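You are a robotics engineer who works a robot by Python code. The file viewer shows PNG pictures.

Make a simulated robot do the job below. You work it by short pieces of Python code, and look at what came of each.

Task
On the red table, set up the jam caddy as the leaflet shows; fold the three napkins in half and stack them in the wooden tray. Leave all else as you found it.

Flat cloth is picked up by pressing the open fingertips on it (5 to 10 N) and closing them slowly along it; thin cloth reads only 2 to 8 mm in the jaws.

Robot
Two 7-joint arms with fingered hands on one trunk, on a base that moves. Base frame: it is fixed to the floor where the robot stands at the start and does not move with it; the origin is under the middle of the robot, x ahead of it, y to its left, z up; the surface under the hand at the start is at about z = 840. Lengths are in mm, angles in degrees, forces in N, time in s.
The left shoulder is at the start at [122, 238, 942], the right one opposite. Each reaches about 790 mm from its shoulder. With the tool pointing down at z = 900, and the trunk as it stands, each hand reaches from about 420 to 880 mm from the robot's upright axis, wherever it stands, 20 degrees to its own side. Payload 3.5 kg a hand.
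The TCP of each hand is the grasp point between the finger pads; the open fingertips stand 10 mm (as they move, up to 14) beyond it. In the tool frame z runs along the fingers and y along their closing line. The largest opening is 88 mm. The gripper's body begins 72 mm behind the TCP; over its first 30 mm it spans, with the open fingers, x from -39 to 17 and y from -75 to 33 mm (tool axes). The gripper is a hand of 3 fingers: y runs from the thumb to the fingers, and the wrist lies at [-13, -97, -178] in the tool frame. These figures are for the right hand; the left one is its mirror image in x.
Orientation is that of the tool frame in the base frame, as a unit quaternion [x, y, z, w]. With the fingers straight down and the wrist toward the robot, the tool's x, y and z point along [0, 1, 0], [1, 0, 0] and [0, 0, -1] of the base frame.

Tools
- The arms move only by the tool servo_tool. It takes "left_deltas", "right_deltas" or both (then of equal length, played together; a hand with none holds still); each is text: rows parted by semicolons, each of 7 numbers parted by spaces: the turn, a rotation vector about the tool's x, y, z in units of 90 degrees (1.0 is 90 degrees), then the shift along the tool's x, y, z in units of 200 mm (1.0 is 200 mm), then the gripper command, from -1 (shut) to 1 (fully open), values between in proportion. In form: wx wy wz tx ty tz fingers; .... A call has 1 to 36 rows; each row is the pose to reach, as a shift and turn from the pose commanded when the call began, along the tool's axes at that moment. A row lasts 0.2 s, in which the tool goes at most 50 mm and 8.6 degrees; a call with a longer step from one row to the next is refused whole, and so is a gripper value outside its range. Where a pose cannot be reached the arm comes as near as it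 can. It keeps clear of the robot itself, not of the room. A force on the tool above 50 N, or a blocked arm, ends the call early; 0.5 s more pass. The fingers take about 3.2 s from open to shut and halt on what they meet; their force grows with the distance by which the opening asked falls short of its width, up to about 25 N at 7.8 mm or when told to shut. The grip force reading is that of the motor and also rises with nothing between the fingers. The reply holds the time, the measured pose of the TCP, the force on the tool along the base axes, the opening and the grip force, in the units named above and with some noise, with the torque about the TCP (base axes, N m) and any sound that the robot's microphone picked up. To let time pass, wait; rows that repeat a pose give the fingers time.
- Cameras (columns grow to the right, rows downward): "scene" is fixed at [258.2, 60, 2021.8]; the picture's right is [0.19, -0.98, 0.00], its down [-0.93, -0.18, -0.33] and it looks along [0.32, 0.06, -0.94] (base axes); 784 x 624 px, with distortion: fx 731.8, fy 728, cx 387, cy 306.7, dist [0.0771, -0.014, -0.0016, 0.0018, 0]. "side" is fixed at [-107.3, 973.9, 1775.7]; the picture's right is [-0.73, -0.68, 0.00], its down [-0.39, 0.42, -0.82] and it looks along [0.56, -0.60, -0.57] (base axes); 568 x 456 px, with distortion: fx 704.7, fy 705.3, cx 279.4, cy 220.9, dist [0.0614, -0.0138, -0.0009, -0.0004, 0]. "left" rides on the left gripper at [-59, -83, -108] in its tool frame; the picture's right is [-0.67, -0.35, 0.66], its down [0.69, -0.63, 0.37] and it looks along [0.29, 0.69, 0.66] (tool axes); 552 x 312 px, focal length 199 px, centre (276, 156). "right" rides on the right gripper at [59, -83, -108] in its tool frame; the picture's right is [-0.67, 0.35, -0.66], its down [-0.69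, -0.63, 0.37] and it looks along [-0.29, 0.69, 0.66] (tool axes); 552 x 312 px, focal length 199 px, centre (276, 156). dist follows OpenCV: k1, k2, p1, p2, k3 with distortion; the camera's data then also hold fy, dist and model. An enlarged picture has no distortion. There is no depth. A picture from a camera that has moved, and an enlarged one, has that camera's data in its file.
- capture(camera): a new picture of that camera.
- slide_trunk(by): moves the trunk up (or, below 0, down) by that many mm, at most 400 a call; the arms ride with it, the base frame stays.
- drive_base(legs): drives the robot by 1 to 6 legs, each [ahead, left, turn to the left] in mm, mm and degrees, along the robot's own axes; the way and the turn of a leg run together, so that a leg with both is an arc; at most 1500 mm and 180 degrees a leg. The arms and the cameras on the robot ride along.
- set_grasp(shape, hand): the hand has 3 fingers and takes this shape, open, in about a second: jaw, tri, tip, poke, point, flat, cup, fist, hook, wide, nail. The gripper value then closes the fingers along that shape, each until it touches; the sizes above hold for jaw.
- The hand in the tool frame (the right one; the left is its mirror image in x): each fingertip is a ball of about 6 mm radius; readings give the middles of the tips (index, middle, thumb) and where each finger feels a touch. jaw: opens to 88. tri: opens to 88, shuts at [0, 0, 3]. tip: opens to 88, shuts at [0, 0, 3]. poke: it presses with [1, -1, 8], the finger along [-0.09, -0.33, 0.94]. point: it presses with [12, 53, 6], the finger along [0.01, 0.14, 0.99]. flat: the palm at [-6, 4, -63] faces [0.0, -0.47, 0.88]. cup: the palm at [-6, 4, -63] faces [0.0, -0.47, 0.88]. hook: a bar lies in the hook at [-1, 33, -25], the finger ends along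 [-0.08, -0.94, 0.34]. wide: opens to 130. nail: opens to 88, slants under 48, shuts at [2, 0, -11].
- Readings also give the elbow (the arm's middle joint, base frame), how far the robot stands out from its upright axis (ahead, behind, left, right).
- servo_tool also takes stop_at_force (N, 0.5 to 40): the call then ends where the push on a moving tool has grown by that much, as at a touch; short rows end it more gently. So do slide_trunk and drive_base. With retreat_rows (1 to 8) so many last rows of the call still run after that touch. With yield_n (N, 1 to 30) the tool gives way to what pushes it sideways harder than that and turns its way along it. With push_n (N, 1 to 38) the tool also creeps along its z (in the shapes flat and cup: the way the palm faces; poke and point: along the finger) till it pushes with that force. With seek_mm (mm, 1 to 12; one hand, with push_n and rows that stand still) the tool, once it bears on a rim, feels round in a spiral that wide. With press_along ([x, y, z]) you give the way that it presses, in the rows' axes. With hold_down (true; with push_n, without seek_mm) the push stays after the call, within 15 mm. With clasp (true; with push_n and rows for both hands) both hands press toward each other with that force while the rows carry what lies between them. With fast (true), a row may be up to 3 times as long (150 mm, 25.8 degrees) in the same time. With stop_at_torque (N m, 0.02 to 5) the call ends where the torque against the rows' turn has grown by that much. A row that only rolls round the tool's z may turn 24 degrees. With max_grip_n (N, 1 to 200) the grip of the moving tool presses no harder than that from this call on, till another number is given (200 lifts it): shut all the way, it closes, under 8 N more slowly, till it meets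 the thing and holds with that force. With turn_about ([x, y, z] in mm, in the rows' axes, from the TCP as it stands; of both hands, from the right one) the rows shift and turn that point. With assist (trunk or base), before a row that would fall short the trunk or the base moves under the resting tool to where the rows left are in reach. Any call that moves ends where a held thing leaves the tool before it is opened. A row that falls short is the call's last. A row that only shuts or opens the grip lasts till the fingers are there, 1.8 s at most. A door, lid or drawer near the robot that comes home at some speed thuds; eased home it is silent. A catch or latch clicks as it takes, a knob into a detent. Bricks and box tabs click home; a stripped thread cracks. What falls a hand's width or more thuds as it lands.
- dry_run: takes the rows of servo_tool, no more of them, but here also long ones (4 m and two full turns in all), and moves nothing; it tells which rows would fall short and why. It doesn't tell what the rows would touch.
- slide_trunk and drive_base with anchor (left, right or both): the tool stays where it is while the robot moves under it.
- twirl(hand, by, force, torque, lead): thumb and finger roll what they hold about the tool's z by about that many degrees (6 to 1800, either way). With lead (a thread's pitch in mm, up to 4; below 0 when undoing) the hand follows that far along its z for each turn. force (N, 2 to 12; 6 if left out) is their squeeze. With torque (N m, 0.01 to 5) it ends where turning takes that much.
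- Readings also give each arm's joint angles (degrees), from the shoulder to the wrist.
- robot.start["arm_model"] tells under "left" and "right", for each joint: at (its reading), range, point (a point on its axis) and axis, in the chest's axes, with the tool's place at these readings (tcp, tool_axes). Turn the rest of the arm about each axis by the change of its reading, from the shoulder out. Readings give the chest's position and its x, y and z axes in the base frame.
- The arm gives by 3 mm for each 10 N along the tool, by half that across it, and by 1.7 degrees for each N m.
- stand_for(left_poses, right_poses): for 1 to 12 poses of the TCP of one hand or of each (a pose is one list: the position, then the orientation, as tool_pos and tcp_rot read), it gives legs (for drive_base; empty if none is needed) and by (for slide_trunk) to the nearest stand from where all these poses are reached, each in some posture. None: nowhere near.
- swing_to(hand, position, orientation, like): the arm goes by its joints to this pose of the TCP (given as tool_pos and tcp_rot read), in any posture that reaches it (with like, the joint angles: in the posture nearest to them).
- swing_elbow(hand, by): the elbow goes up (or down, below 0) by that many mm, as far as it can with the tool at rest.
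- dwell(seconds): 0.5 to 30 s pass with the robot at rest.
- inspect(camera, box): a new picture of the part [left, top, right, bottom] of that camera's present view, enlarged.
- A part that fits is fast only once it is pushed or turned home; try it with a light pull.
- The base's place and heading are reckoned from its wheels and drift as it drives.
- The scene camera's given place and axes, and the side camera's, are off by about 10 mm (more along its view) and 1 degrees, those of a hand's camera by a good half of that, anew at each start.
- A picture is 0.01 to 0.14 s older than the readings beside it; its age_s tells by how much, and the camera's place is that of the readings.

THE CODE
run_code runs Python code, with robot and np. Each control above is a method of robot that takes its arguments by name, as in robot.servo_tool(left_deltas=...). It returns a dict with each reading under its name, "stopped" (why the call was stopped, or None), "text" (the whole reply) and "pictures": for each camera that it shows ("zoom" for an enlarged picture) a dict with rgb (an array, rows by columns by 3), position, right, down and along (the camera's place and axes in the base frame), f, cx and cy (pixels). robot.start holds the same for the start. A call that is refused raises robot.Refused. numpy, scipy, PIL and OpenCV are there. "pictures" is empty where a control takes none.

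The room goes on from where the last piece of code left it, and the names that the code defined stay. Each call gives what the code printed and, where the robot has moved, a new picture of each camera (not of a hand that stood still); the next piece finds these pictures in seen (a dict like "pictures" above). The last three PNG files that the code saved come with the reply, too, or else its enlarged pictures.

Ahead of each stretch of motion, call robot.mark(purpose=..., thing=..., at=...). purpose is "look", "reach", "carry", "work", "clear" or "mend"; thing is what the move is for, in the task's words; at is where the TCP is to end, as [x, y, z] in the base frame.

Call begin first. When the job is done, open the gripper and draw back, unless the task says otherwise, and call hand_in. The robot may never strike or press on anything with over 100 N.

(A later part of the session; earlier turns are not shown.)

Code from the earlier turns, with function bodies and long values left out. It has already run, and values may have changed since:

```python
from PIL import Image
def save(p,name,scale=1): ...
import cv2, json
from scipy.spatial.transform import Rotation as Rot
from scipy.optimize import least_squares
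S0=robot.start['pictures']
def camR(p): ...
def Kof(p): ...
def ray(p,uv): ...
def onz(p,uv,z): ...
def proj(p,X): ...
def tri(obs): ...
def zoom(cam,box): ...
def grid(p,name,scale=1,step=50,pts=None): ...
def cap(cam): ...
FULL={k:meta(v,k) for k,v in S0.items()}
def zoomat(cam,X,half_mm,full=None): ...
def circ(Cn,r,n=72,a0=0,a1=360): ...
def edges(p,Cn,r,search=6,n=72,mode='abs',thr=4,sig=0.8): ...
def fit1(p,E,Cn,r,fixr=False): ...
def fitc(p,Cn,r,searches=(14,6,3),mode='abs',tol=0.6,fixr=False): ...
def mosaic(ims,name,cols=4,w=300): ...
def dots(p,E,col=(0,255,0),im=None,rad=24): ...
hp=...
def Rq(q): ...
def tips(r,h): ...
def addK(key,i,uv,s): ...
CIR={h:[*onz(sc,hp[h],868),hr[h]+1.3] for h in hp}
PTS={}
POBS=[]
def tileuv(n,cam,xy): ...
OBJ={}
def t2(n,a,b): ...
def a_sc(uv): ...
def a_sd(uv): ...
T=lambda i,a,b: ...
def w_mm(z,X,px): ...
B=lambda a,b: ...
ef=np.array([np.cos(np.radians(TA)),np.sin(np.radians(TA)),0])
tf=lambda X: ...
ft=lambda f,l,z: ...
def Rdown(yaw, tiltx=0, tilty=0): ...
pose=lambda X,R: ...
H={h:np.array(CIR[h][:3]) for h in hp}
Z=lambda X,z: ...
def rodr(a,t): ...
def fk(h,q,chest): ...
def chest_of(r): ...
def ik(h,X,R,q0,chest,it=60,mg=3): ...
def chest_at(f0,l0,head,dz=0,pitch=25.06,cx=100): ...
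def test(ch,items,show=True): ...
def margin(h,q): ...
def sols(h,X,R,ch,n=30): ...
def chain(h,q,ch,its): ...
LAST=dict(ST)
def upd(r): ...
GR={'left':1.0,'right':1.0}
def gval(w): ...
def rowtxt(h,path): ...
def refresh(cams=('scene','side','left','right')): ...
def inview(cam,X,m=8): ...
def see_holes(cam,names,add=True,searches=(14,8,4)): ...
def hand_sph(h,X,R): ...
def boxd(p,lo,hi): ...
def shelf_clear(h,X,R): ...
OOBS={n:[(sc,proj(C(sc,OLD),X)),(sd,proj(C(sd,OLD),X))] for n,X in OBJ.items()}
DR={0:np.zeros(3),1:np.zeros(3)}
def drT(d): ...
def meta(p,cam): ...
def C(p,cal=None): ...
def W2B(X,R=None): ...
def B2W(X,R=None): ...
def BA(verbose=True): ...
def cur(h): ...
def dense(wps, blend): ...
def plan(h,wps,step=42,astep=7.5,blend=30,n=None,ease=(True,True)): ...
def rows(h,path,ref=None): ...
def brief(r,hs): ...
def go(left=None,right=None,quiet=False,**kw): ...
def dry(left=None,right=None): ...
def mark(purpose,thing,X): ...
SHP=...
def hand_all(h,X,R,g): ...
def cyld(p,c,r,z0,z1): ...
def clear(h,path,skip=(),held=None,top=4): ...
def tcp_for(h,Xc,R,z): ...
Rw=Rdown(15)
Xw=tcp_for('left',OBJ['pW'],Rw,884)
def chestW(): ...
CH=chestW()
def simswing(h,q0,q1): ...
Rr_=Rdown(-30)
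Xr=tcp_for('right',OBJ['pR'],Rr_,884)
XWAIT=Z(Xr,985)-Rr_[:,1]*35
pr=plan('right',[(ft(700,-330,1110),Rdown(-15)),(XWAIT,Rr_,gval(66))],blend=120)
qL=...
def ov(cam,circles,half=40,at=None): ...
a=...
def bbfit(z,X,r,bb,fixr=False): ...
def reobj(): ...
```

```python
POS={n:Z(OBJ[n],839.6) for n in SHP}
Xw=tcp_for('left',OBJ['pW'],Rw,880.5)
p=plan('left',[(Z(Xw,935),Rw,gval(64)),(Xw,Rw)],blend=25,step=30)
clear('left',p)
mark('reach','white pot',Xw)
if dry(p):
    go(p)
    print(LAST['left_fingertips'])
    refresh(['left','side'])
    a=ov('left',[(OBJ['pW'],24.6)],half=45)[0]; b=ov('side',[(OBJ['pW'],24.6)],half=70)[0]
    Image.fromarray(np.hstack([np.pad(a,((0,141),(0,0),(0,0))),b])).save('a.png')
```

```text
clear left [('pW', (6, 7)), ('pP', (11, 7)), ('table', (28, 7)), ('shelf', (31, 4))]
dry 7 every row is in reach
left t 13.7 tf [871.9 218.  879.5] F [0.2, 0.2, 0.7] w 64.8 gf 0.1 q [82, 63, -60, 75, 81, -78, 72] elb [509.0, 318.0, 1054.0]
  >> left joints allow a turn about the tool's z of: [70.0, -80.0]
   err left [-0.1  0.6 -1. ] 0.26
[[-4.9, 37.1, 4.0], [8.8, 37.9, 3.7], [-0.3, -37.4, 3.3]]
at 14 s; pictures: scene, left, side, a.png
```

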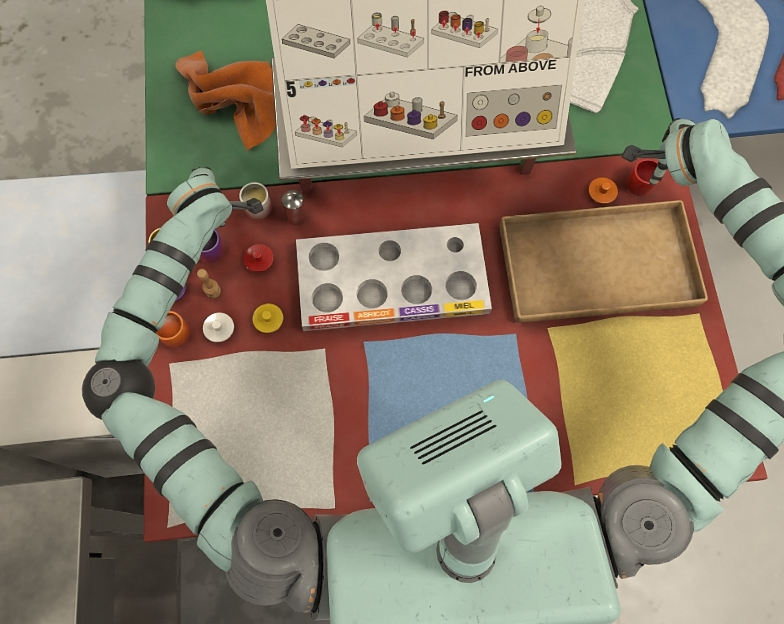

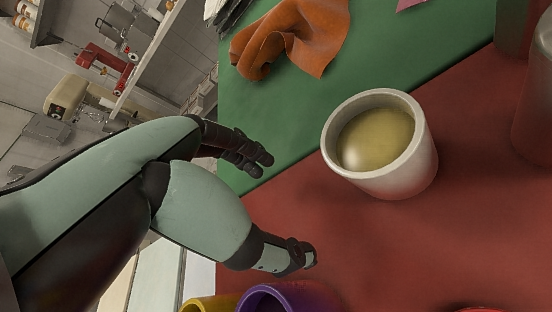

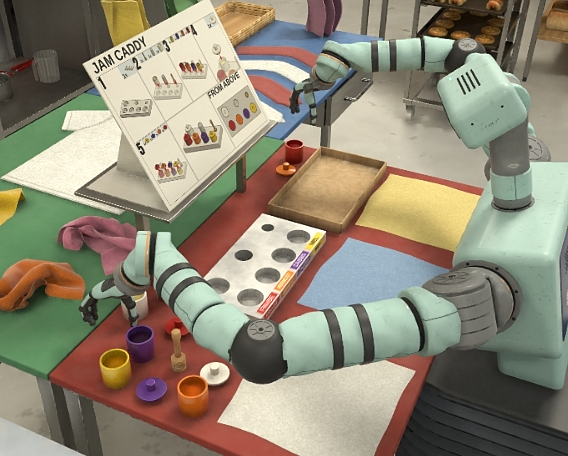

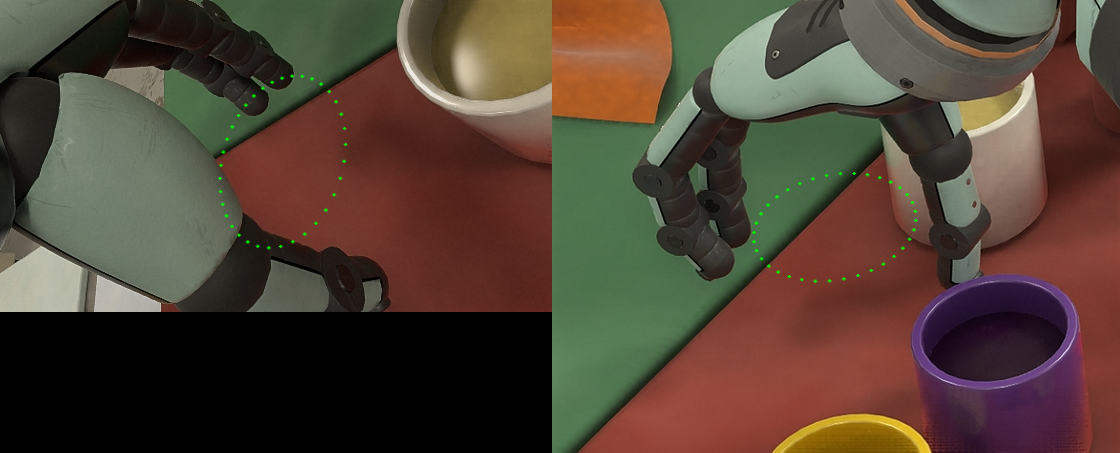

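```python
refresh()
X=onz(C(FULL['scene']),(255,197),889.6); print(tf(X))
z1=zoomat('left',X,45); z2=zoomat('scene',X,30)
Image.fromarray(np.hstack([np.pad(z1['rgb'],((0,318),(0,0),(0,0))),z2['rgb']])).save('a.png')
d=np.abs(FULL['scene']['rgb'].astype(int)-S0['scene']['rgb'].astype(int)).clip(0,255).astype(np.uint8)
Image.fromarray(d).resize((1176,936)).save('b.png')
```

```text
[873.  146.7 889.6]
at 14 s; pictures: a.png, b.png
```

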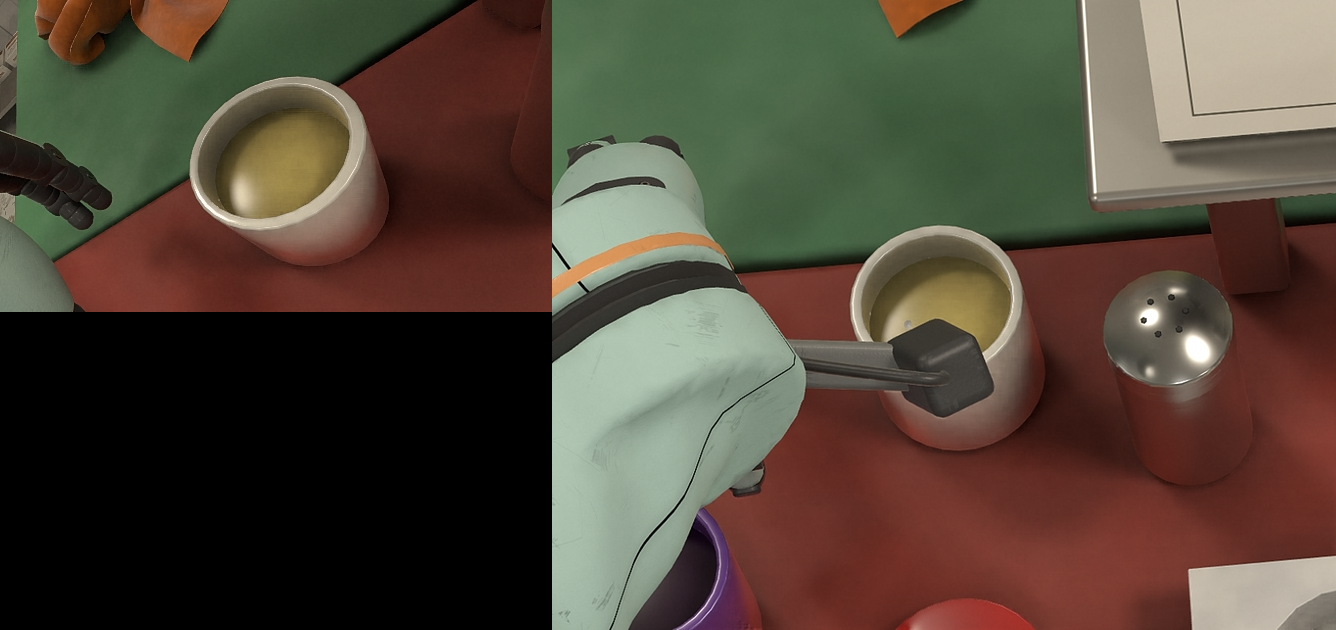

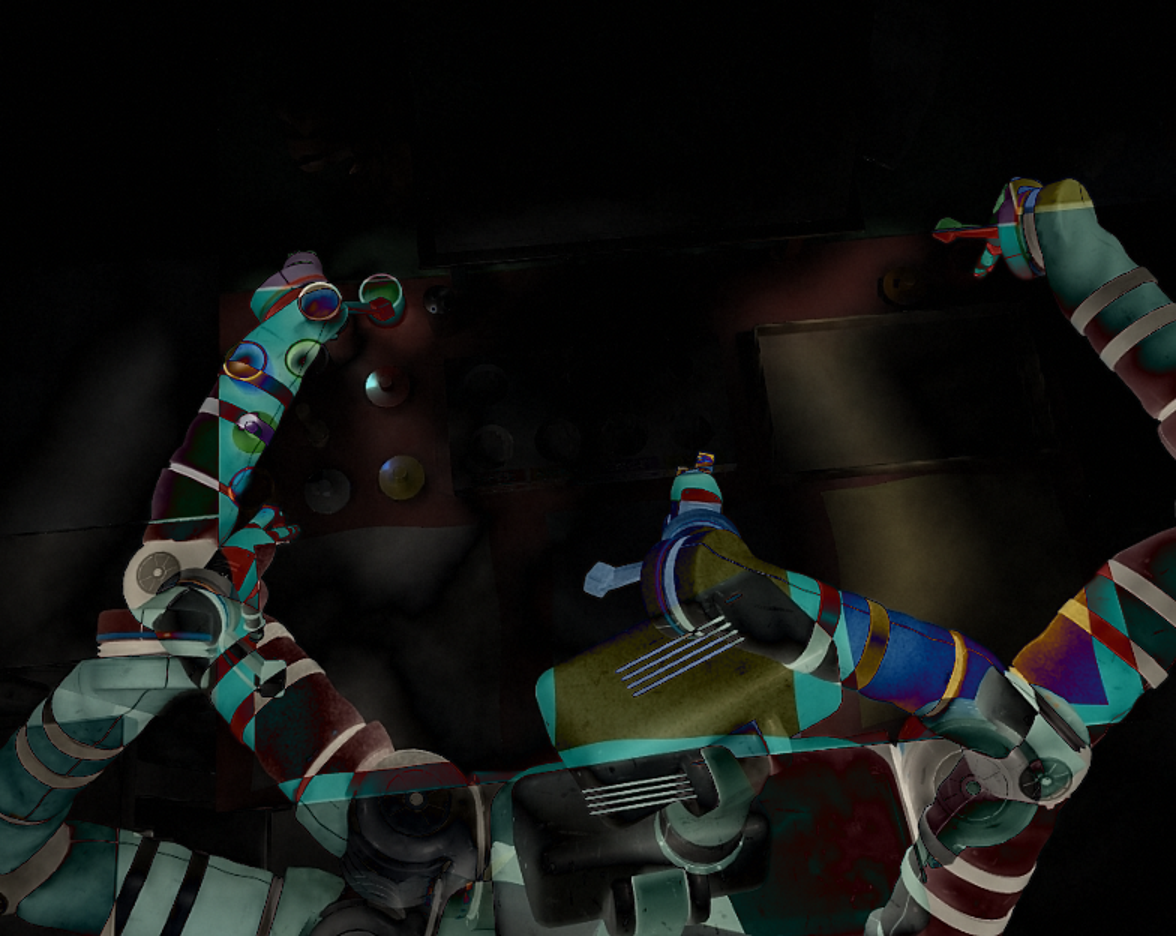

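```python
X[2]=889.6
Cn,uv=bbfit(z1,X,24.6,(190,368,76,230)); Cs,uvs=bbfit(z2,X,24.6,(850-552,1024-552,226,None),fixr=True)
print(tf(Cn),tf(Cs),tri([(C(z1),uv),(C(z2),uvs)]))
NW=(Cn+Cs)/2; POS['pW']=Z(NW,839.6)
for yaw in (0,-10,-20,-30):
    Rw=Rdown(yaw); Xw=tcp_for('left',NW,Rw,880.5)
    p=plan('left',[(Z(Xw,884)+Rw[:,0]*40,Rw,gval(72)),(Xw,Rw,gval(66))],blend=15,step=22,astep=7); print(yaw,len(p)); clear('left',p,top=5)
```

```text
fit [3.3 2.9 0. ] r 24.9 res [ 0.1 -0.1 -0.1  0.1]
fit [3.5 2.8 0. ] r 24.6 res [ 1.7 -1.7  0. ]
[877.  148.5 889.6] [877.1 148.3 889.6] (array([795.4, 400. , 888.4]), [0.1, 0.1])
0 7
clear left [('pW', (7, 7)), ('pP', (11, 1)), ('shelf', (24, 6)), ('table', (28, 1)), ('S', (36, 7))]
-10 8
clear left [('pW', (7, 8)), ('pP', (11, 1)), ('table', (28, 1)), ('shelf', (32, 8)), ('lR', (38, 8))]
-20 10
clear left [('pW', (7, 10)), ('pP', (11, 1)), ('table', (28, 1)), ('lR', (40, 10)), ('shelf', (43, 10))]
-30 11
clear left [('pW', (7, 11)), ('pP', (11, 1)), ('table', (28, 2)), ('legL', (38, 11)), ('S', (42, 11))]
at 14 s; pictures: none, as the robot has not moved
```

```python
Rw=Rdown(-15); Xw=tcp_for('left',NW,Rw,880.5)
p=plan('left',[(Z(Xw,884)+Rw[:,0]*40,Rw,gval(72)),(Xw,Rw,gval(66))],blend=15,step=22,astep=7)
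mark('mend','white pot',Xw)
def look(cam,circles,side=True,name='a.png',half=45):
    refresh([cam,'side','scene'])
    a=ov(cam,circles,half=half)[0]; b=ov('side',circles,half=60)[0]; c=ov('scene',circles,half=60)[0]
    Image.fromarray(np.hstack([np.pad(a,((0,141),(0,0),(0,0))),b,cv2.resize(c,(564,453))])).save(name)
if dry(p):
    go(p); look('left',[(NW,24.6)])
```

```text
dry 9 every row is in reach
left t 15.9 tf [876.1 147.5 881.1] F [0.1, 1.7, 0.6] w 67.3 gf 0.1 q [82, 58, -56, 72, 91, -69, 37] elb [522.0, 301.0, 1044.0]
  >> left joints allow a turn about the tool's z of: [50.0, -100.0]
   err left [-0.4 -0.1  0.6] 0.29
at 16 s; pictures: scene, left, side, a.png
```

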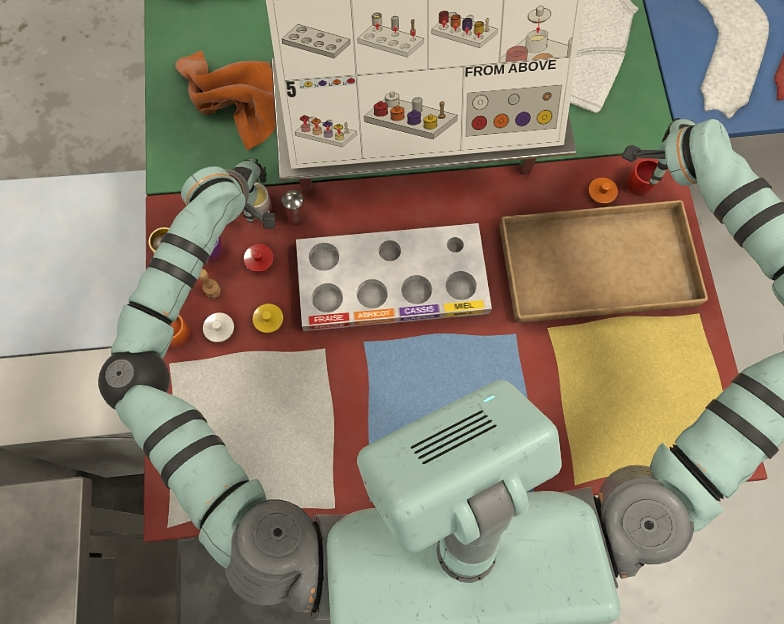

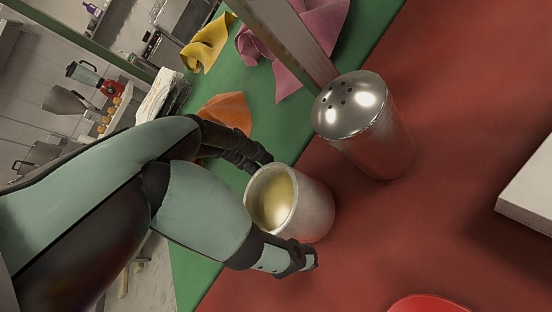

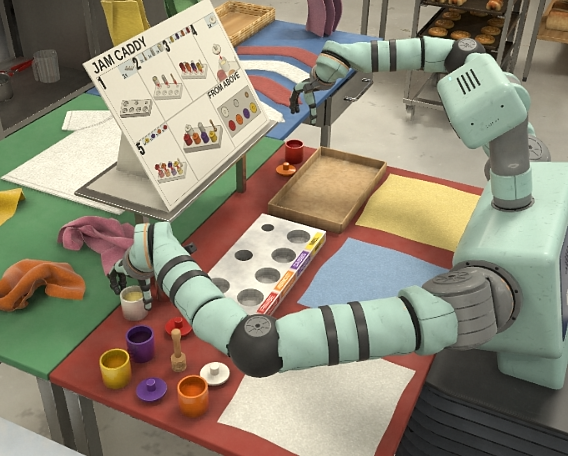

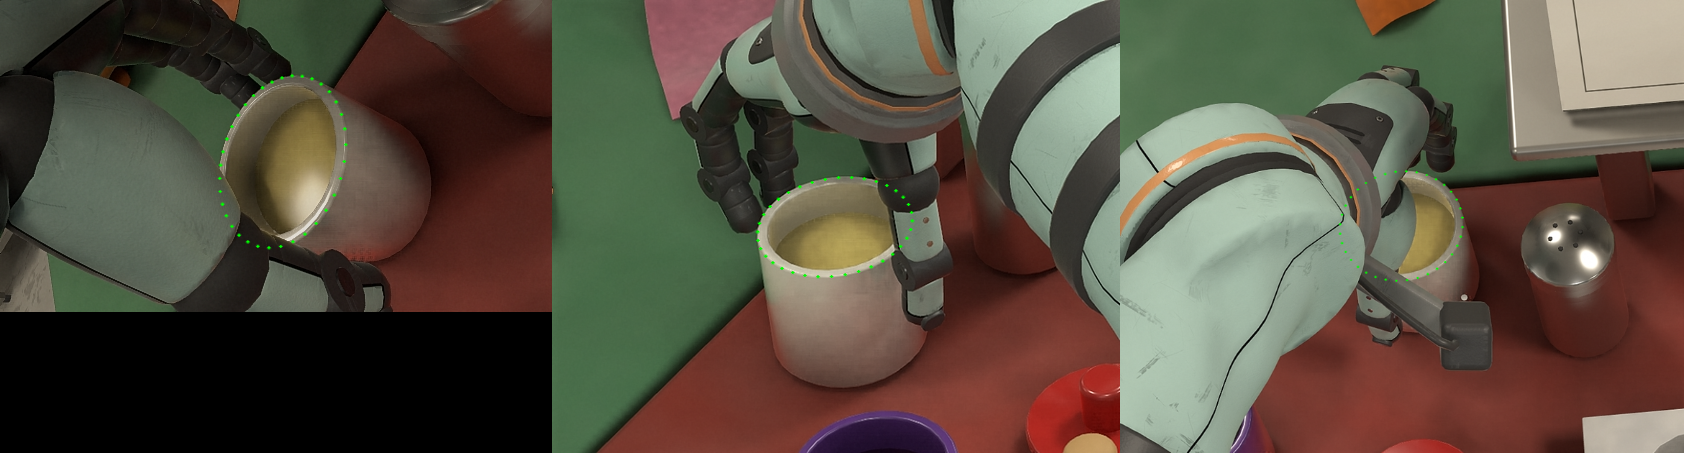

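```python
def grip(h,g,n=1,**kw):
    z='; '.join(['0 0 0 0 0 0 %.3f'%g]*n)
    r=upd(robot.servo_tool(**{h+'_deltas':z},**kw)); GR[h]=g
    for c,p in r['pictures'].items(): FULL[c]=meta(p,c)
    brief(r,[h]); print('   tips',r[h+'_fingertips']); return r
mark('reach','white pot',Xw)
r=grip('left',-1,n=1,max_grip_n=14); print(r['text'])
look('left',[(NW,24.6)])
```

```text
left t 17.6 tf [875.8 147.9 881.3] F [-0.2, 1.5, 0.7] w 42.5 gf 14.4 q [82, 58, -56, 72, 91, -69, 36] elb [522.0, 301.0, 1044.0]
  >> left_mean force: [0.4, 1.79, 0.64] | left_touch: [[-3.4, 23.9, 2.8], [7.5, 23.5, 3.1], [0.1, -24.9, 2.2]] | right_mean force: [0.34, 0.11, 0.42] | left joints allow a turn about the tool's z of: [50.0, -100.0]
   tips [[-5.4, 27.1, 3.1], [9.4, 25.1, 3.5], [0.2, -29.0, 3.5]]
clock: 17.6
left_tool_pos: [796.0, 397.7, 881.3]
left_tcp_rot: [0.694, 0.72, 0.001, -0.002]
left_wrist_force: [-0.2, 1.5, 0.7]
left_mean force: [0.4, 1.79, 0.64]
left_moment: [-0.12, 0.14, 0.11]
left_gripper_width: 42.5
left_gripper_force: 14.4
left_shape: jaw
left_fingertips: [[-5.4, 27.1, 3.1], [9.4, 25.1, 3.5], [0.2, -29.0, 3.5]]
left_touch: [[-3.4, 23.9, 2.8], [7.5, 23.5, 3.1], [0.1, -24.9, 2.2]]
left_joint angles: [82.1, 58.5, -56.1, 72.0, 91.4, -69.1, 36.5]
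left_elbow: [410.0, 441.0, 1044.0]
right_tool_pos: [940.3, -259.0, 986.2]
right_tcp_rot: [0.782, 0.624, 0.001, -0.001]
right_wrist_force: [0.3, 0.1, 0.4]
right_mean force: [0.34, 0.11, 0.42]
right_moment: [0.17, 0.17, 0.04]
right_gripper_width: 66.6
right_gripper_force: 0.1
right_shape: jaw
right_fingertips: [[5.2, 39.1, 2.9], [-9.0, 38.5, 3.0], [-0.4, -40.0, 3.0]]
right_joint angles: [120.8, 80.3, -106.7, 82.4, -119.1, 73.0, -139.1]
right_elbow: [598.0, -408.0, 1189.0]
left joints allow a turn about the tool's z of: [50.0, -100.0]
trunk travel left (down, up): [-148.0, 307.0]
robot x, y, heading: [198.4, -53.7, 16.7]
stands out: [760.0, 240.0, 480.0, 530.0]
chest position: [243.3, -42.0, 1065.1]
chest axes: [[0.9262, 0.2832, -0.2488], [-0.2923, 0.9563, 0.0002], [0.238, 0.0725, 0.9685]]
at 18 s; pictures: scene, left, side, a.png
```

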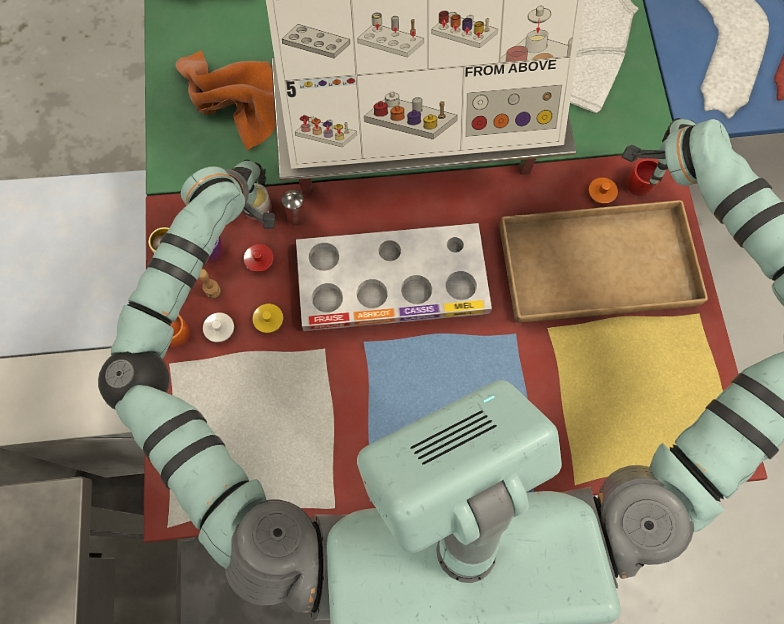

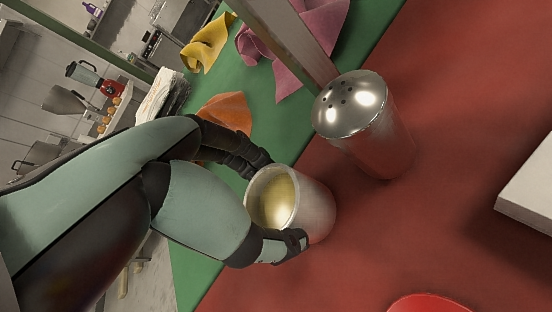

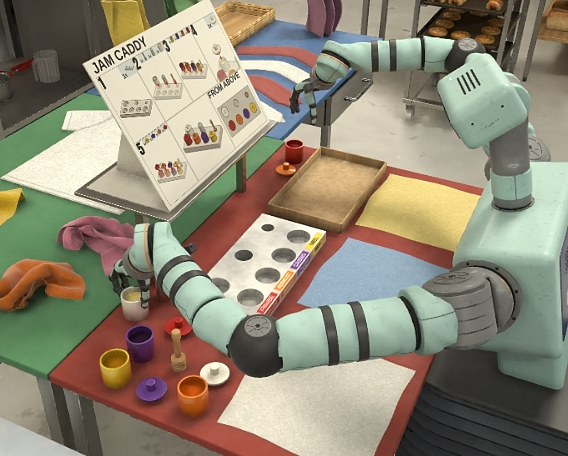

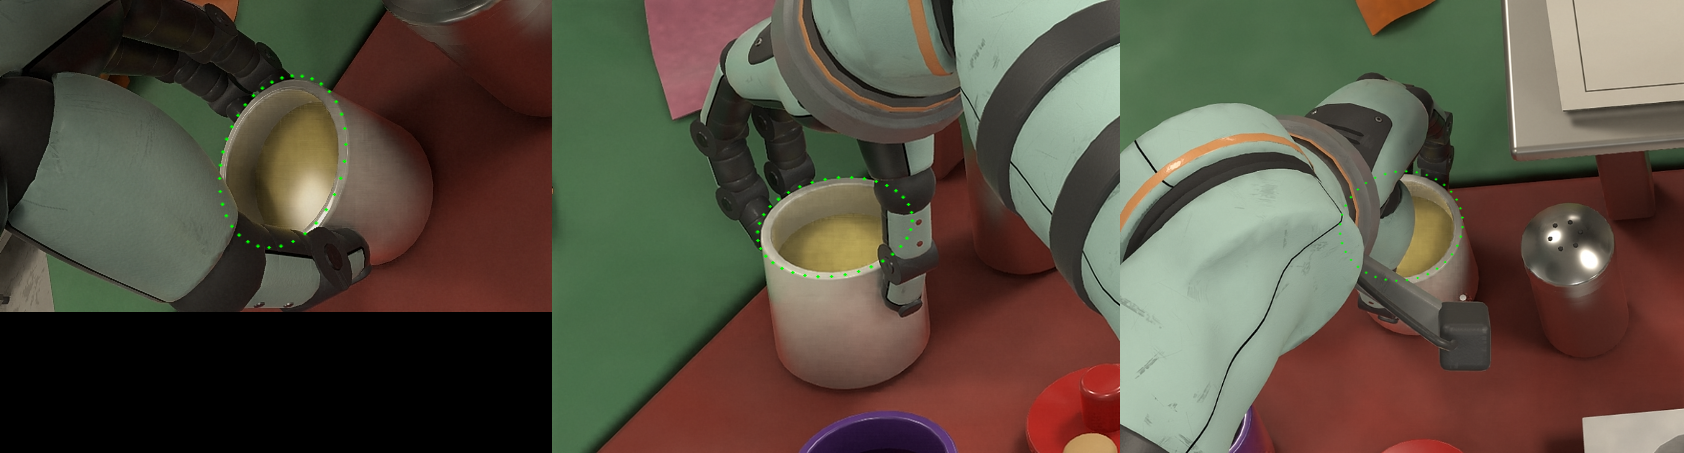

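```python
HELD={}
def touch_centre(h,r_):
    Tt=np.array(LAST[h+'_touch']); X,R=cur(h); Wp=X+Tt@R.T
    s=least_squares(lambda c:np.linalg.norm(Wp[:,:2]-c,axis=1)-r_,Wp[:,:2].mean(0)*0+X[:2]); print('touch centre',R.T@(Z(s.x,X[2])-X),'res',s.fun); return s.x
def sethold(h,n,base):
    X,R=cur(h); HELD[h]=(n,R.T@(np.array(base,float)-X))
def tcp_over(h,base,R): return np.array(base,float)-R@HELD[h][1]
c=touch_centre('left',24.6); sethold('left','pW',Z(c,839.6))
X0,R0=cur('left'); Rp=Rdown(-15)
Xh=tcp_over('left',Z(H['hW'],878),Rp)
p=plan('left',[(X0+[0,0,28]-ef*6,Rp),(ft(785,140,930),Rp),(Z(Xh,928),Rp),(Xh,Rp)],blend=[0,18,45,10,0],step=34)
clear('left',p,held=HELD['left'],top=6)
```

```text
touch centre [ 1.2 -0.3  0. ] res [0. 0. 0.]
clear left [('table*', (4, 1)), ('caddy*', (7, 9)), ('lR*', (15, 4)), ('shelf', (19, 6)), ('S*', (23, 3)), ('S', (32, 3))]
at 18 s; pictures: none, as the robot has not moved
```

```python
def heldcircles(h):
    n,off=HELD[h]; X,R=cur(h); b=X+R@off; r_,z0,z1=SHP[n][0]; r_-=0.4
    return [(b+[0,0,z1-0.5],r_),(b,r_)]
mark('carry','white pot',tcp_over('left',Z(H['hW'],846),Rp))
if dry(p):
    go(p); print(LAST['left_fingertips'],LAST['left_touch'])
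    hc=heldcircles('left'); look('left',[hc[1],hc[0],(H['hW'],26.4)],half=50)
    z=zoomat('left',hc[1][0]+[0,0,15],42); im=z['rgb'].copy()
    for X,r_ in hc+[(H['hW'],26.4)]: dots(z,proj(C(z),circ(X,r_,36)),im=im,rad=12)
    Image.fromarray(im).resize((1380,780),Image.LANCZOS).save('b.png')
```

```text
dry 9 every row is in reach
left t 19.9 tf [757.5  35.5 919.1] F [1.9, 1.5, 0.1] w 41.4 gf 13.9 q [87, 64, -60, 108, 88, -84, 77] elb [512.0, 314.0, 1073.0]
  >> left_touch: [[-3.6, 23.2, 3.0], [7.1, 22.8, 3.2], [0.7, -24.3, 2.7]] | left joints allow a turn about the tool's z of: [120.0, -110.0]
   err left [-0.1 -0.5 -0.6] 0.26
[[-4.3, 26.9, 2.6], [9.8, 25.8, 3.4], [0.3, -29.0, 2.4]] [[-3.6, 23.2, 3.0], [7.1, 22.8, 3.2], [0.7, -24.3, 2.7]]
at 20 s; pictures: scene, left, side, a.png, b.png
```

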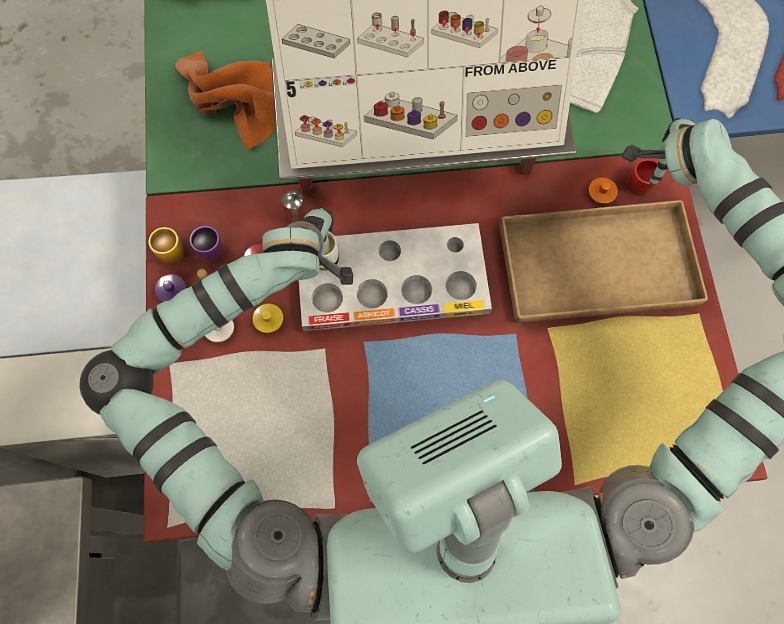

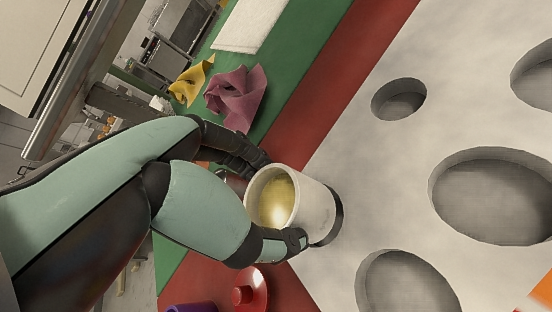

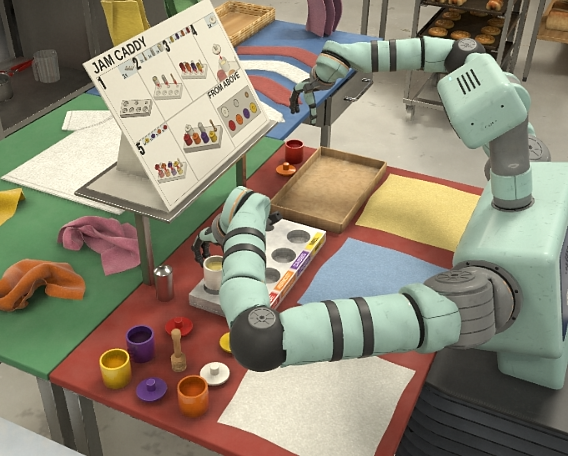

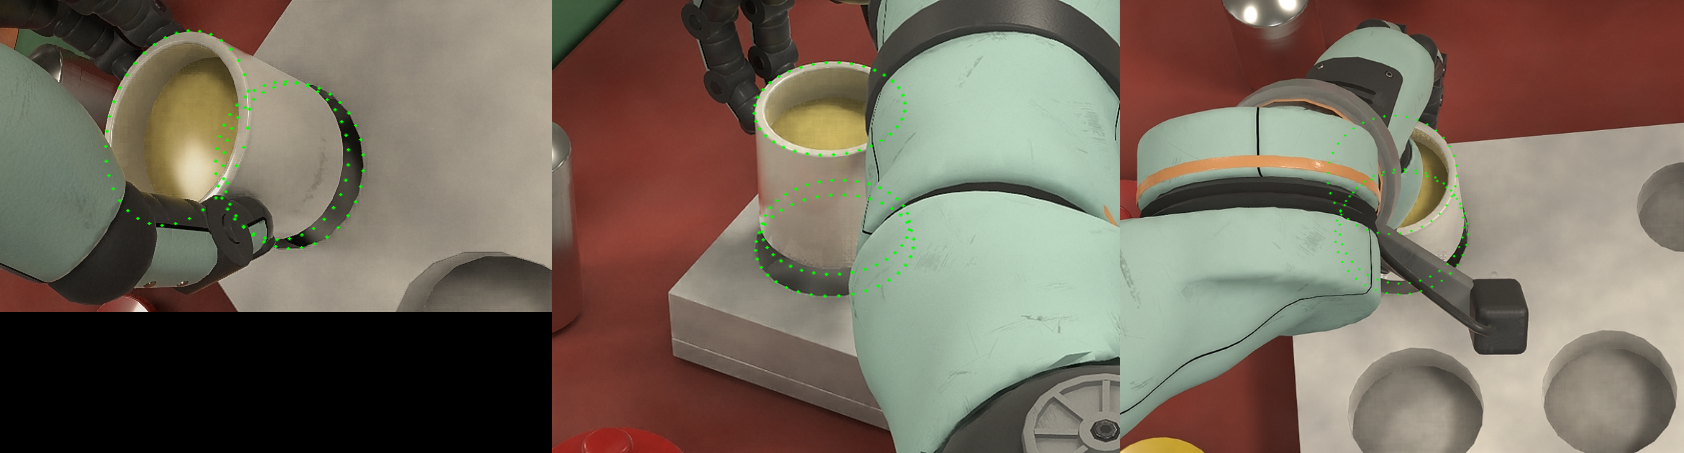

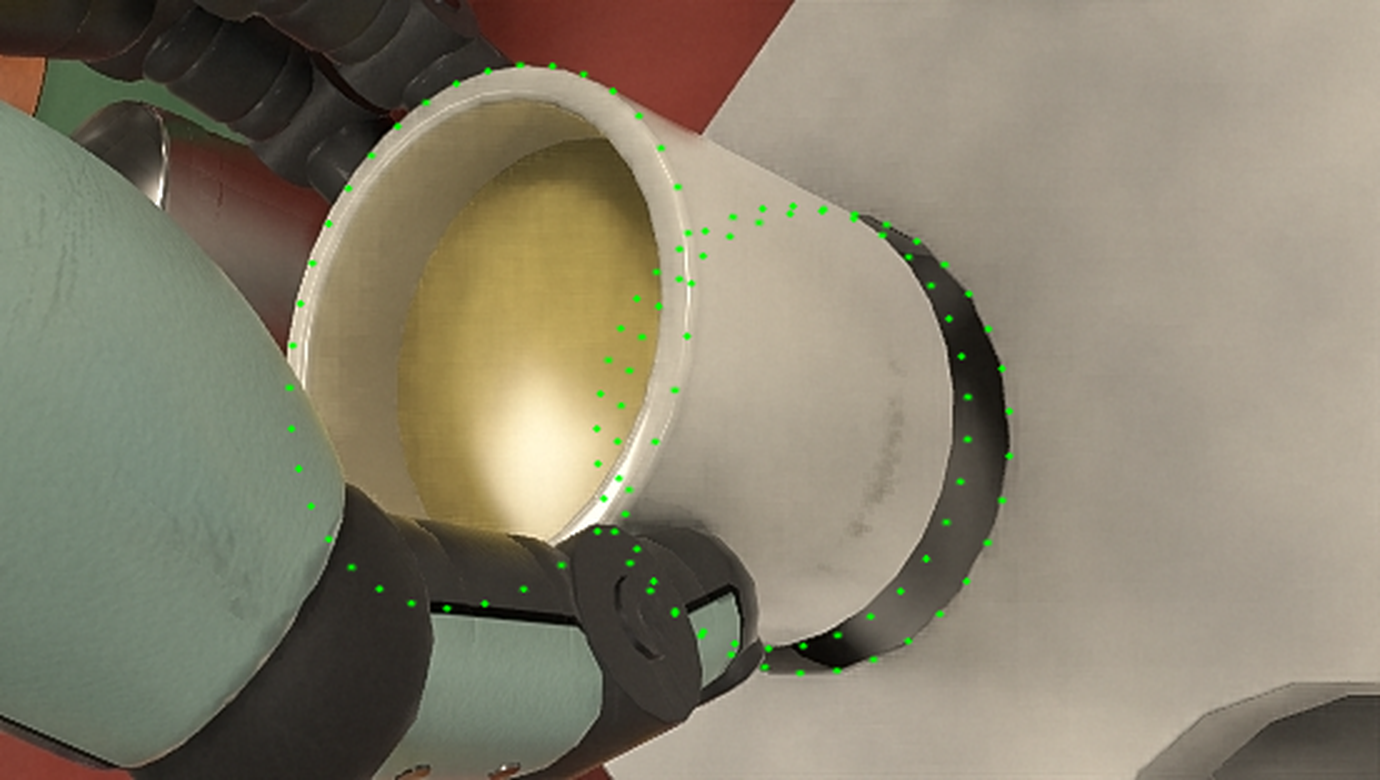

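```python
see_holes('left',['hS','hO','hR']); BA(False); print(H['hW'],DR)
def lower(h,base,R,over=2.5,force=6,step=5):
    X0,_=cur(h); Xt=tcp_over(h,base,R)-[0,0,over]; n=int(np.ceil((X0[2]-Xt[2])/step))
    p=[(Z(Xt,X0[2]+(Xt[2]-X0[2])*(i+1)/n),R,GR[h]) for i in range(n)]
    r=go(**{h:p},stop_at_force=force); X,Rc=cur(h); print('base now',X+Rc@HELD[h][1]-np.array(base)); return r
r=lower('left',Z(H['hW'],846),Rp)
```

```text
left hS [0.2 0.2 0. ] 19.48 72 True
left hO [0.4 0.2 0. ] 26.37 54 True
left hR [0.4 0.2 0. ] 26.3 39 False
[713.5 258.1 869.8] {0: array([0., 0., 0.]), 1: array([-1.9,  1. ,  0.1])}
left t 22.0 tf [758.4  35.5 891.4] F [1.1, -0.4, 2.2] w 41.4 gf 14.6 q [83, 63, -60, 108, 83, -82, 77] elb [511.0, 316.0, 1056.0]
STOPPED stopped in row 7 (left hand): the force on the tool changed by as much as was asked; the commanded pose now lies on the row's line, as far along as the tool got
  >> left_touch: [[-4.1, 23.6, 3.1], [7.5, 23.2, 3.4], [1.7, -24.9, 3.0]] | left joints allow a turn about the tool's z of: [120.0, -110.0] | stopped in row 7 (left hand): the force on the tool changed by as much as was asked; the commanded pose now lies on the row's line, as far along as the tool got
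   err left [ 0.7 -0.2  6.2] 0.38
base now [ 0.9 -0.3  3.7]
at 22 s; pictures: scene, left, side, 215_zoom.png, 216_zoom.png, 217_zoom.png
```

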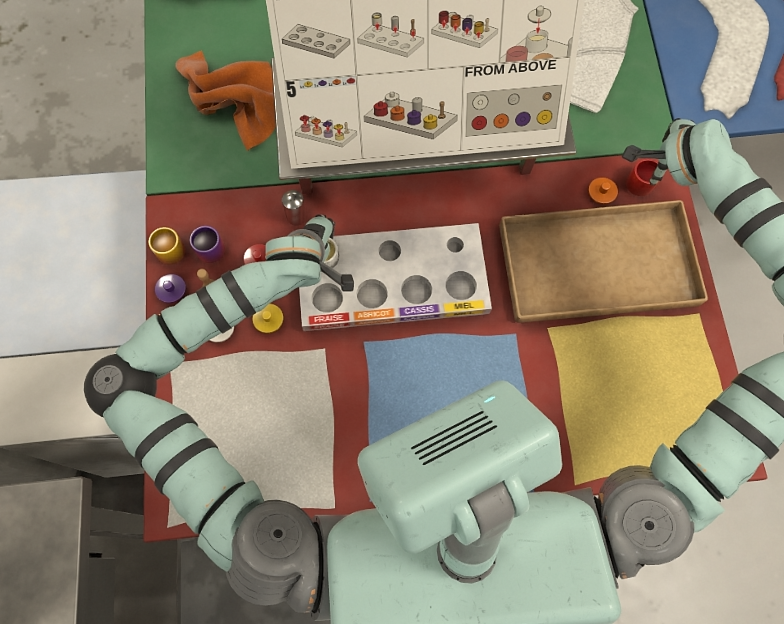

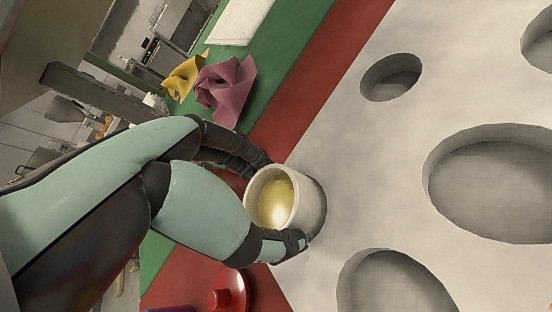

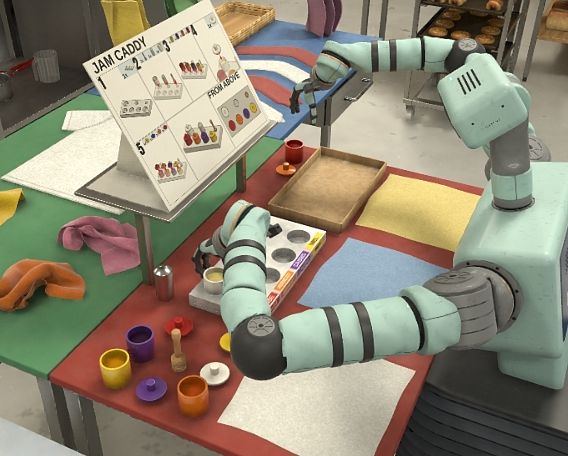

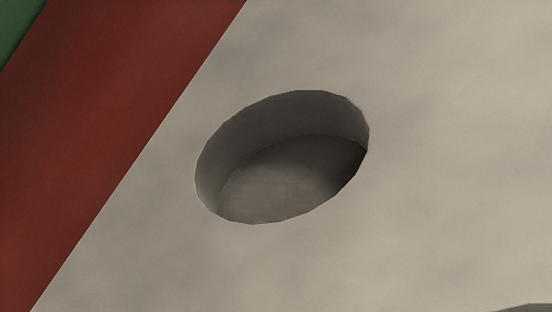

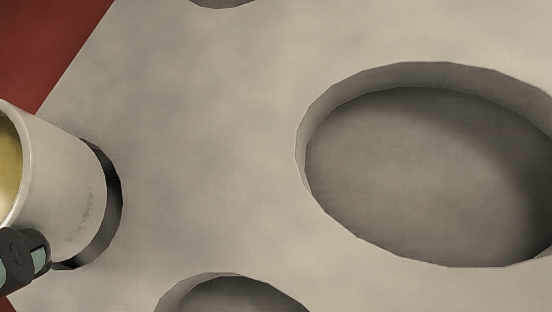

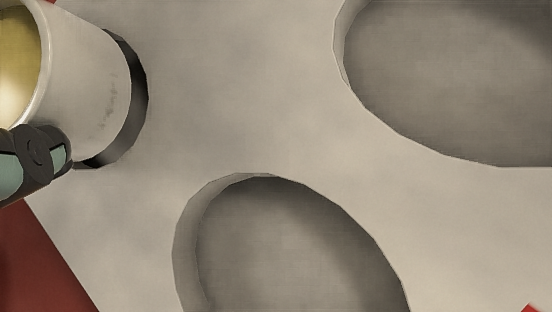

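```python
refresh(['left','side','scene'])
ims=[]
for cam,h in (('left','hS'),('left','hO'),('side','hY'),('side','hS')):
    z=zoomat(cam,H[h]-[0,0,10],32); im=z['rgb'].copy()
    for zz,col in ((846,(255,0,0)),(848,(0,255,0)),(850,(0,128,255))): dots(z,proj(C(z),circ(Z(H[h],zz),CIR[h][3],48)),col=col,im=im,rad=10)
    ims.append(im[:312,:552] if cam=='left' else im[70:382,:552])
Image.fromarray(np.vstack([np.hstack(ims[:2]),np.hstack(ims[2:])])).resize((1656,936),Image.LANCZOS).save('a.png')
```

```text
at 22 s; pictures: a.png
```

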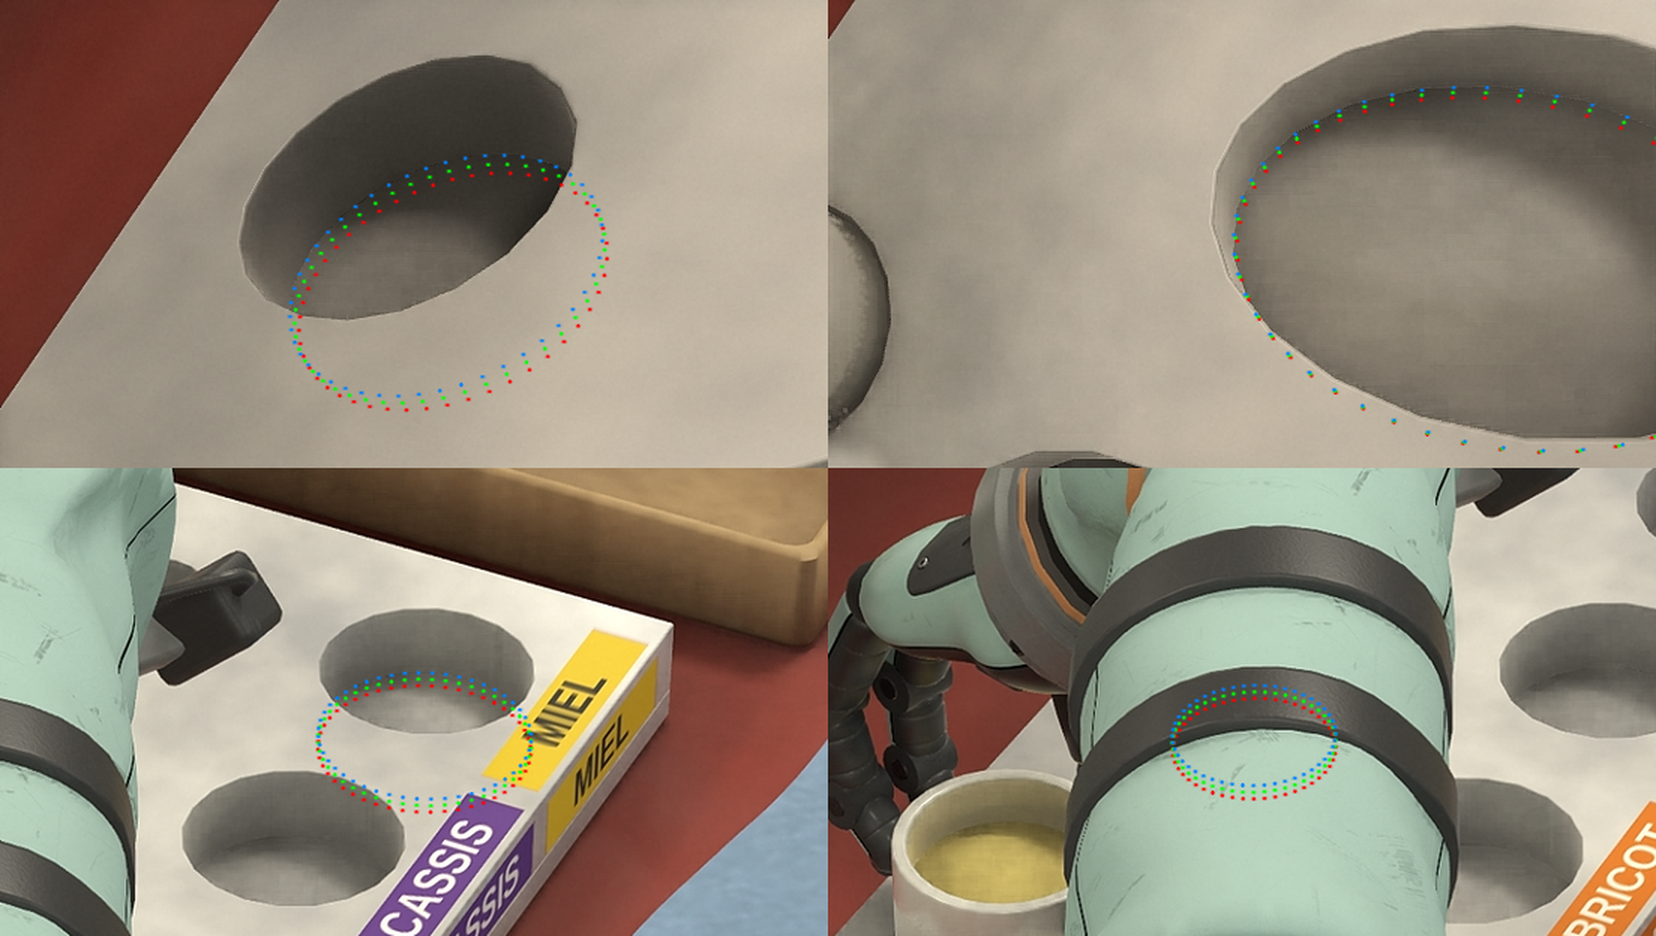

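```python
POS['pW']=Z(H['hW'],850); CH=chestW()
GP={'left':np.array([1.,-0.3,3.]),'right':np.array([-1.,-0.3,3.])}
for yaw,ty in ((20,-35),(30,-35),(40,-35),(30,-45),(40,-45),(50,-40),(-30,35),(-40,45),(-50,45)):
    R=Rdown(yaw,0,ty); X=Z(OBJ['S'],895)-R@GP['left']; q,e,a,elb=ik('left',X,R,LAST['left_joint angles'],CH)
    print((yaw,ty),[round(shelf_clear('left',X+d,R)) for d in (0*ef,-R[:,2]*25,-R[:,2]*50,np.array([0,0,20]),np.array([0,0,40])-ef*25)],np.round(q),round(margin('left',q)),tf(elb))
```

```text
(20, -35) [28, 32, 40, 27, 34] [ 70.  61. -47.  92.  72. -62.  98.] 52 [ 493.   324.7 1008.9]
(30, -35) [24, 31, 39, 24, 33] [ 68.  57. -43.  95.  64. -74. 114.] 49 [496.3 315.4 992. ]
(40, -35) [18, 27, 37, 17, 32] [ 65.  51. -37.  97.  59. -89. 126.] 46 [502.  295.7 965.3]
(30, -45) [36, 43, 54, 34, 48] [ 59.  55. -34.  97.  58. -65. 112.] 47 [476.6 321.6 958.3]
(40, -45) [32, 43, 54, 31, 47] [ 55.  45. -25. 100.  49. -82. 122.] 44 [478.7 289.7 915.5]
(50, -40) [18, 30, 43, 17, 40] [  57.   36.  -21.   99.   46. -101.  131.] 41 [494.  249.7 899.1]
(-30, 35) [19, 5, -9, 1, -3] [ 87.  53. -66.  91.  65. -84.  47.] 53 [ 539.4  270.  1050.9]
(-40, 45) [34, 25, 15, 18, 14] [ 84.  55. -66.  97.  54. -79.  38.] 47 [ 531.   282.6 1041. ]
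(-50, 45) [37, 29, 23, 21, 17] [ 81.  59. -63.  99.  54. -67.  25.] 45 [ 517.8  301.4 1037.6]
at 22 s; pictures: none, as the robot has not moved
```

```python
Rs=Rdown(20,0,-33); Xs=Z(OBJ['S'],895)-Rs@GP['left']
X0,R0=cur('left'); GR['left']=gval(64); HELD.pop('left',None)
p=plan('left',[(X0+[0,0,36],R0),(ft(785,115,938),Rdown(15,0,-24),gval(54)),(Xs-Rs[:,2]*40,Rs,gval(54)),(Xs,Rs)],blend=[0,14,30,15,0],step=30,astep=8)
clear('left',p,top=6); ok=dry(p)
if ok:
    mark('clear','white pot',X0+[0,0,36]); grip('left',gval(64))
    p=plan('left',[(X0+[0,0,36],R0),(ft(785,115,938),Rdown(15,0,-24),gval(54)),(Xs-Rs[:,2]*40,Rs,gval(54)),(Xs,Rs)],blend=[0,14,30,15,0],step=30,astep=8)
    mark('reach','shaker',Xs); go(p); print(LAST['left_fingertips'])
    look('left',[(Z(OBJ['S'],907.3),18),(Z(OBJ['S'],840),18)])
```

```text
clear left [('pW', (5, 1)), ('S', (7, 12)), ('legL', (12, 12)), ('caddy', (13, 1)), ('shelf', (23, 5)), ('table', (42, 12))]
dry 12 every row is in reach
left t 23.2 tf [758.6  35.9 890.8] F [0.7, -0.1, -0.1] w 63.7 gf 0.2 q [83, 63, -60, 108, 82, -82, 77] elb [511.0, 316.0, 1056.0]
  >> left_mean force: [0.98, -0.19, 0.68] | right_mean force: [-0.12, -0.09, 0.73] | left joints allow a turn about the tool's z of: [120.0, -110.0]
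   tips [[-4.8, 36.5, 3.2], [10.6, 37.7, 3.3], [0.1, -39.2, 2.6]]
left t 25.9 tf [852.6  81.3 898. ] F [-0.5, -0.3, 2.6] w 53.6 gf 0.0 q [74, 63, -52, 93, 73, -62, 100] elb [498.0, 327.0, 1026.0]
  >> left joints allow a turn about the tool's z of: [30.0, -100.0]
   err left [ 0.5 -0.4 -0.1] 0.57
[[-5.1, 33.7, 2.7], [10.1, 33.6, 3.3], [-0.6, -34.0, 1.9]]
at 26 s; pictures: scene, left, side, a.png
```

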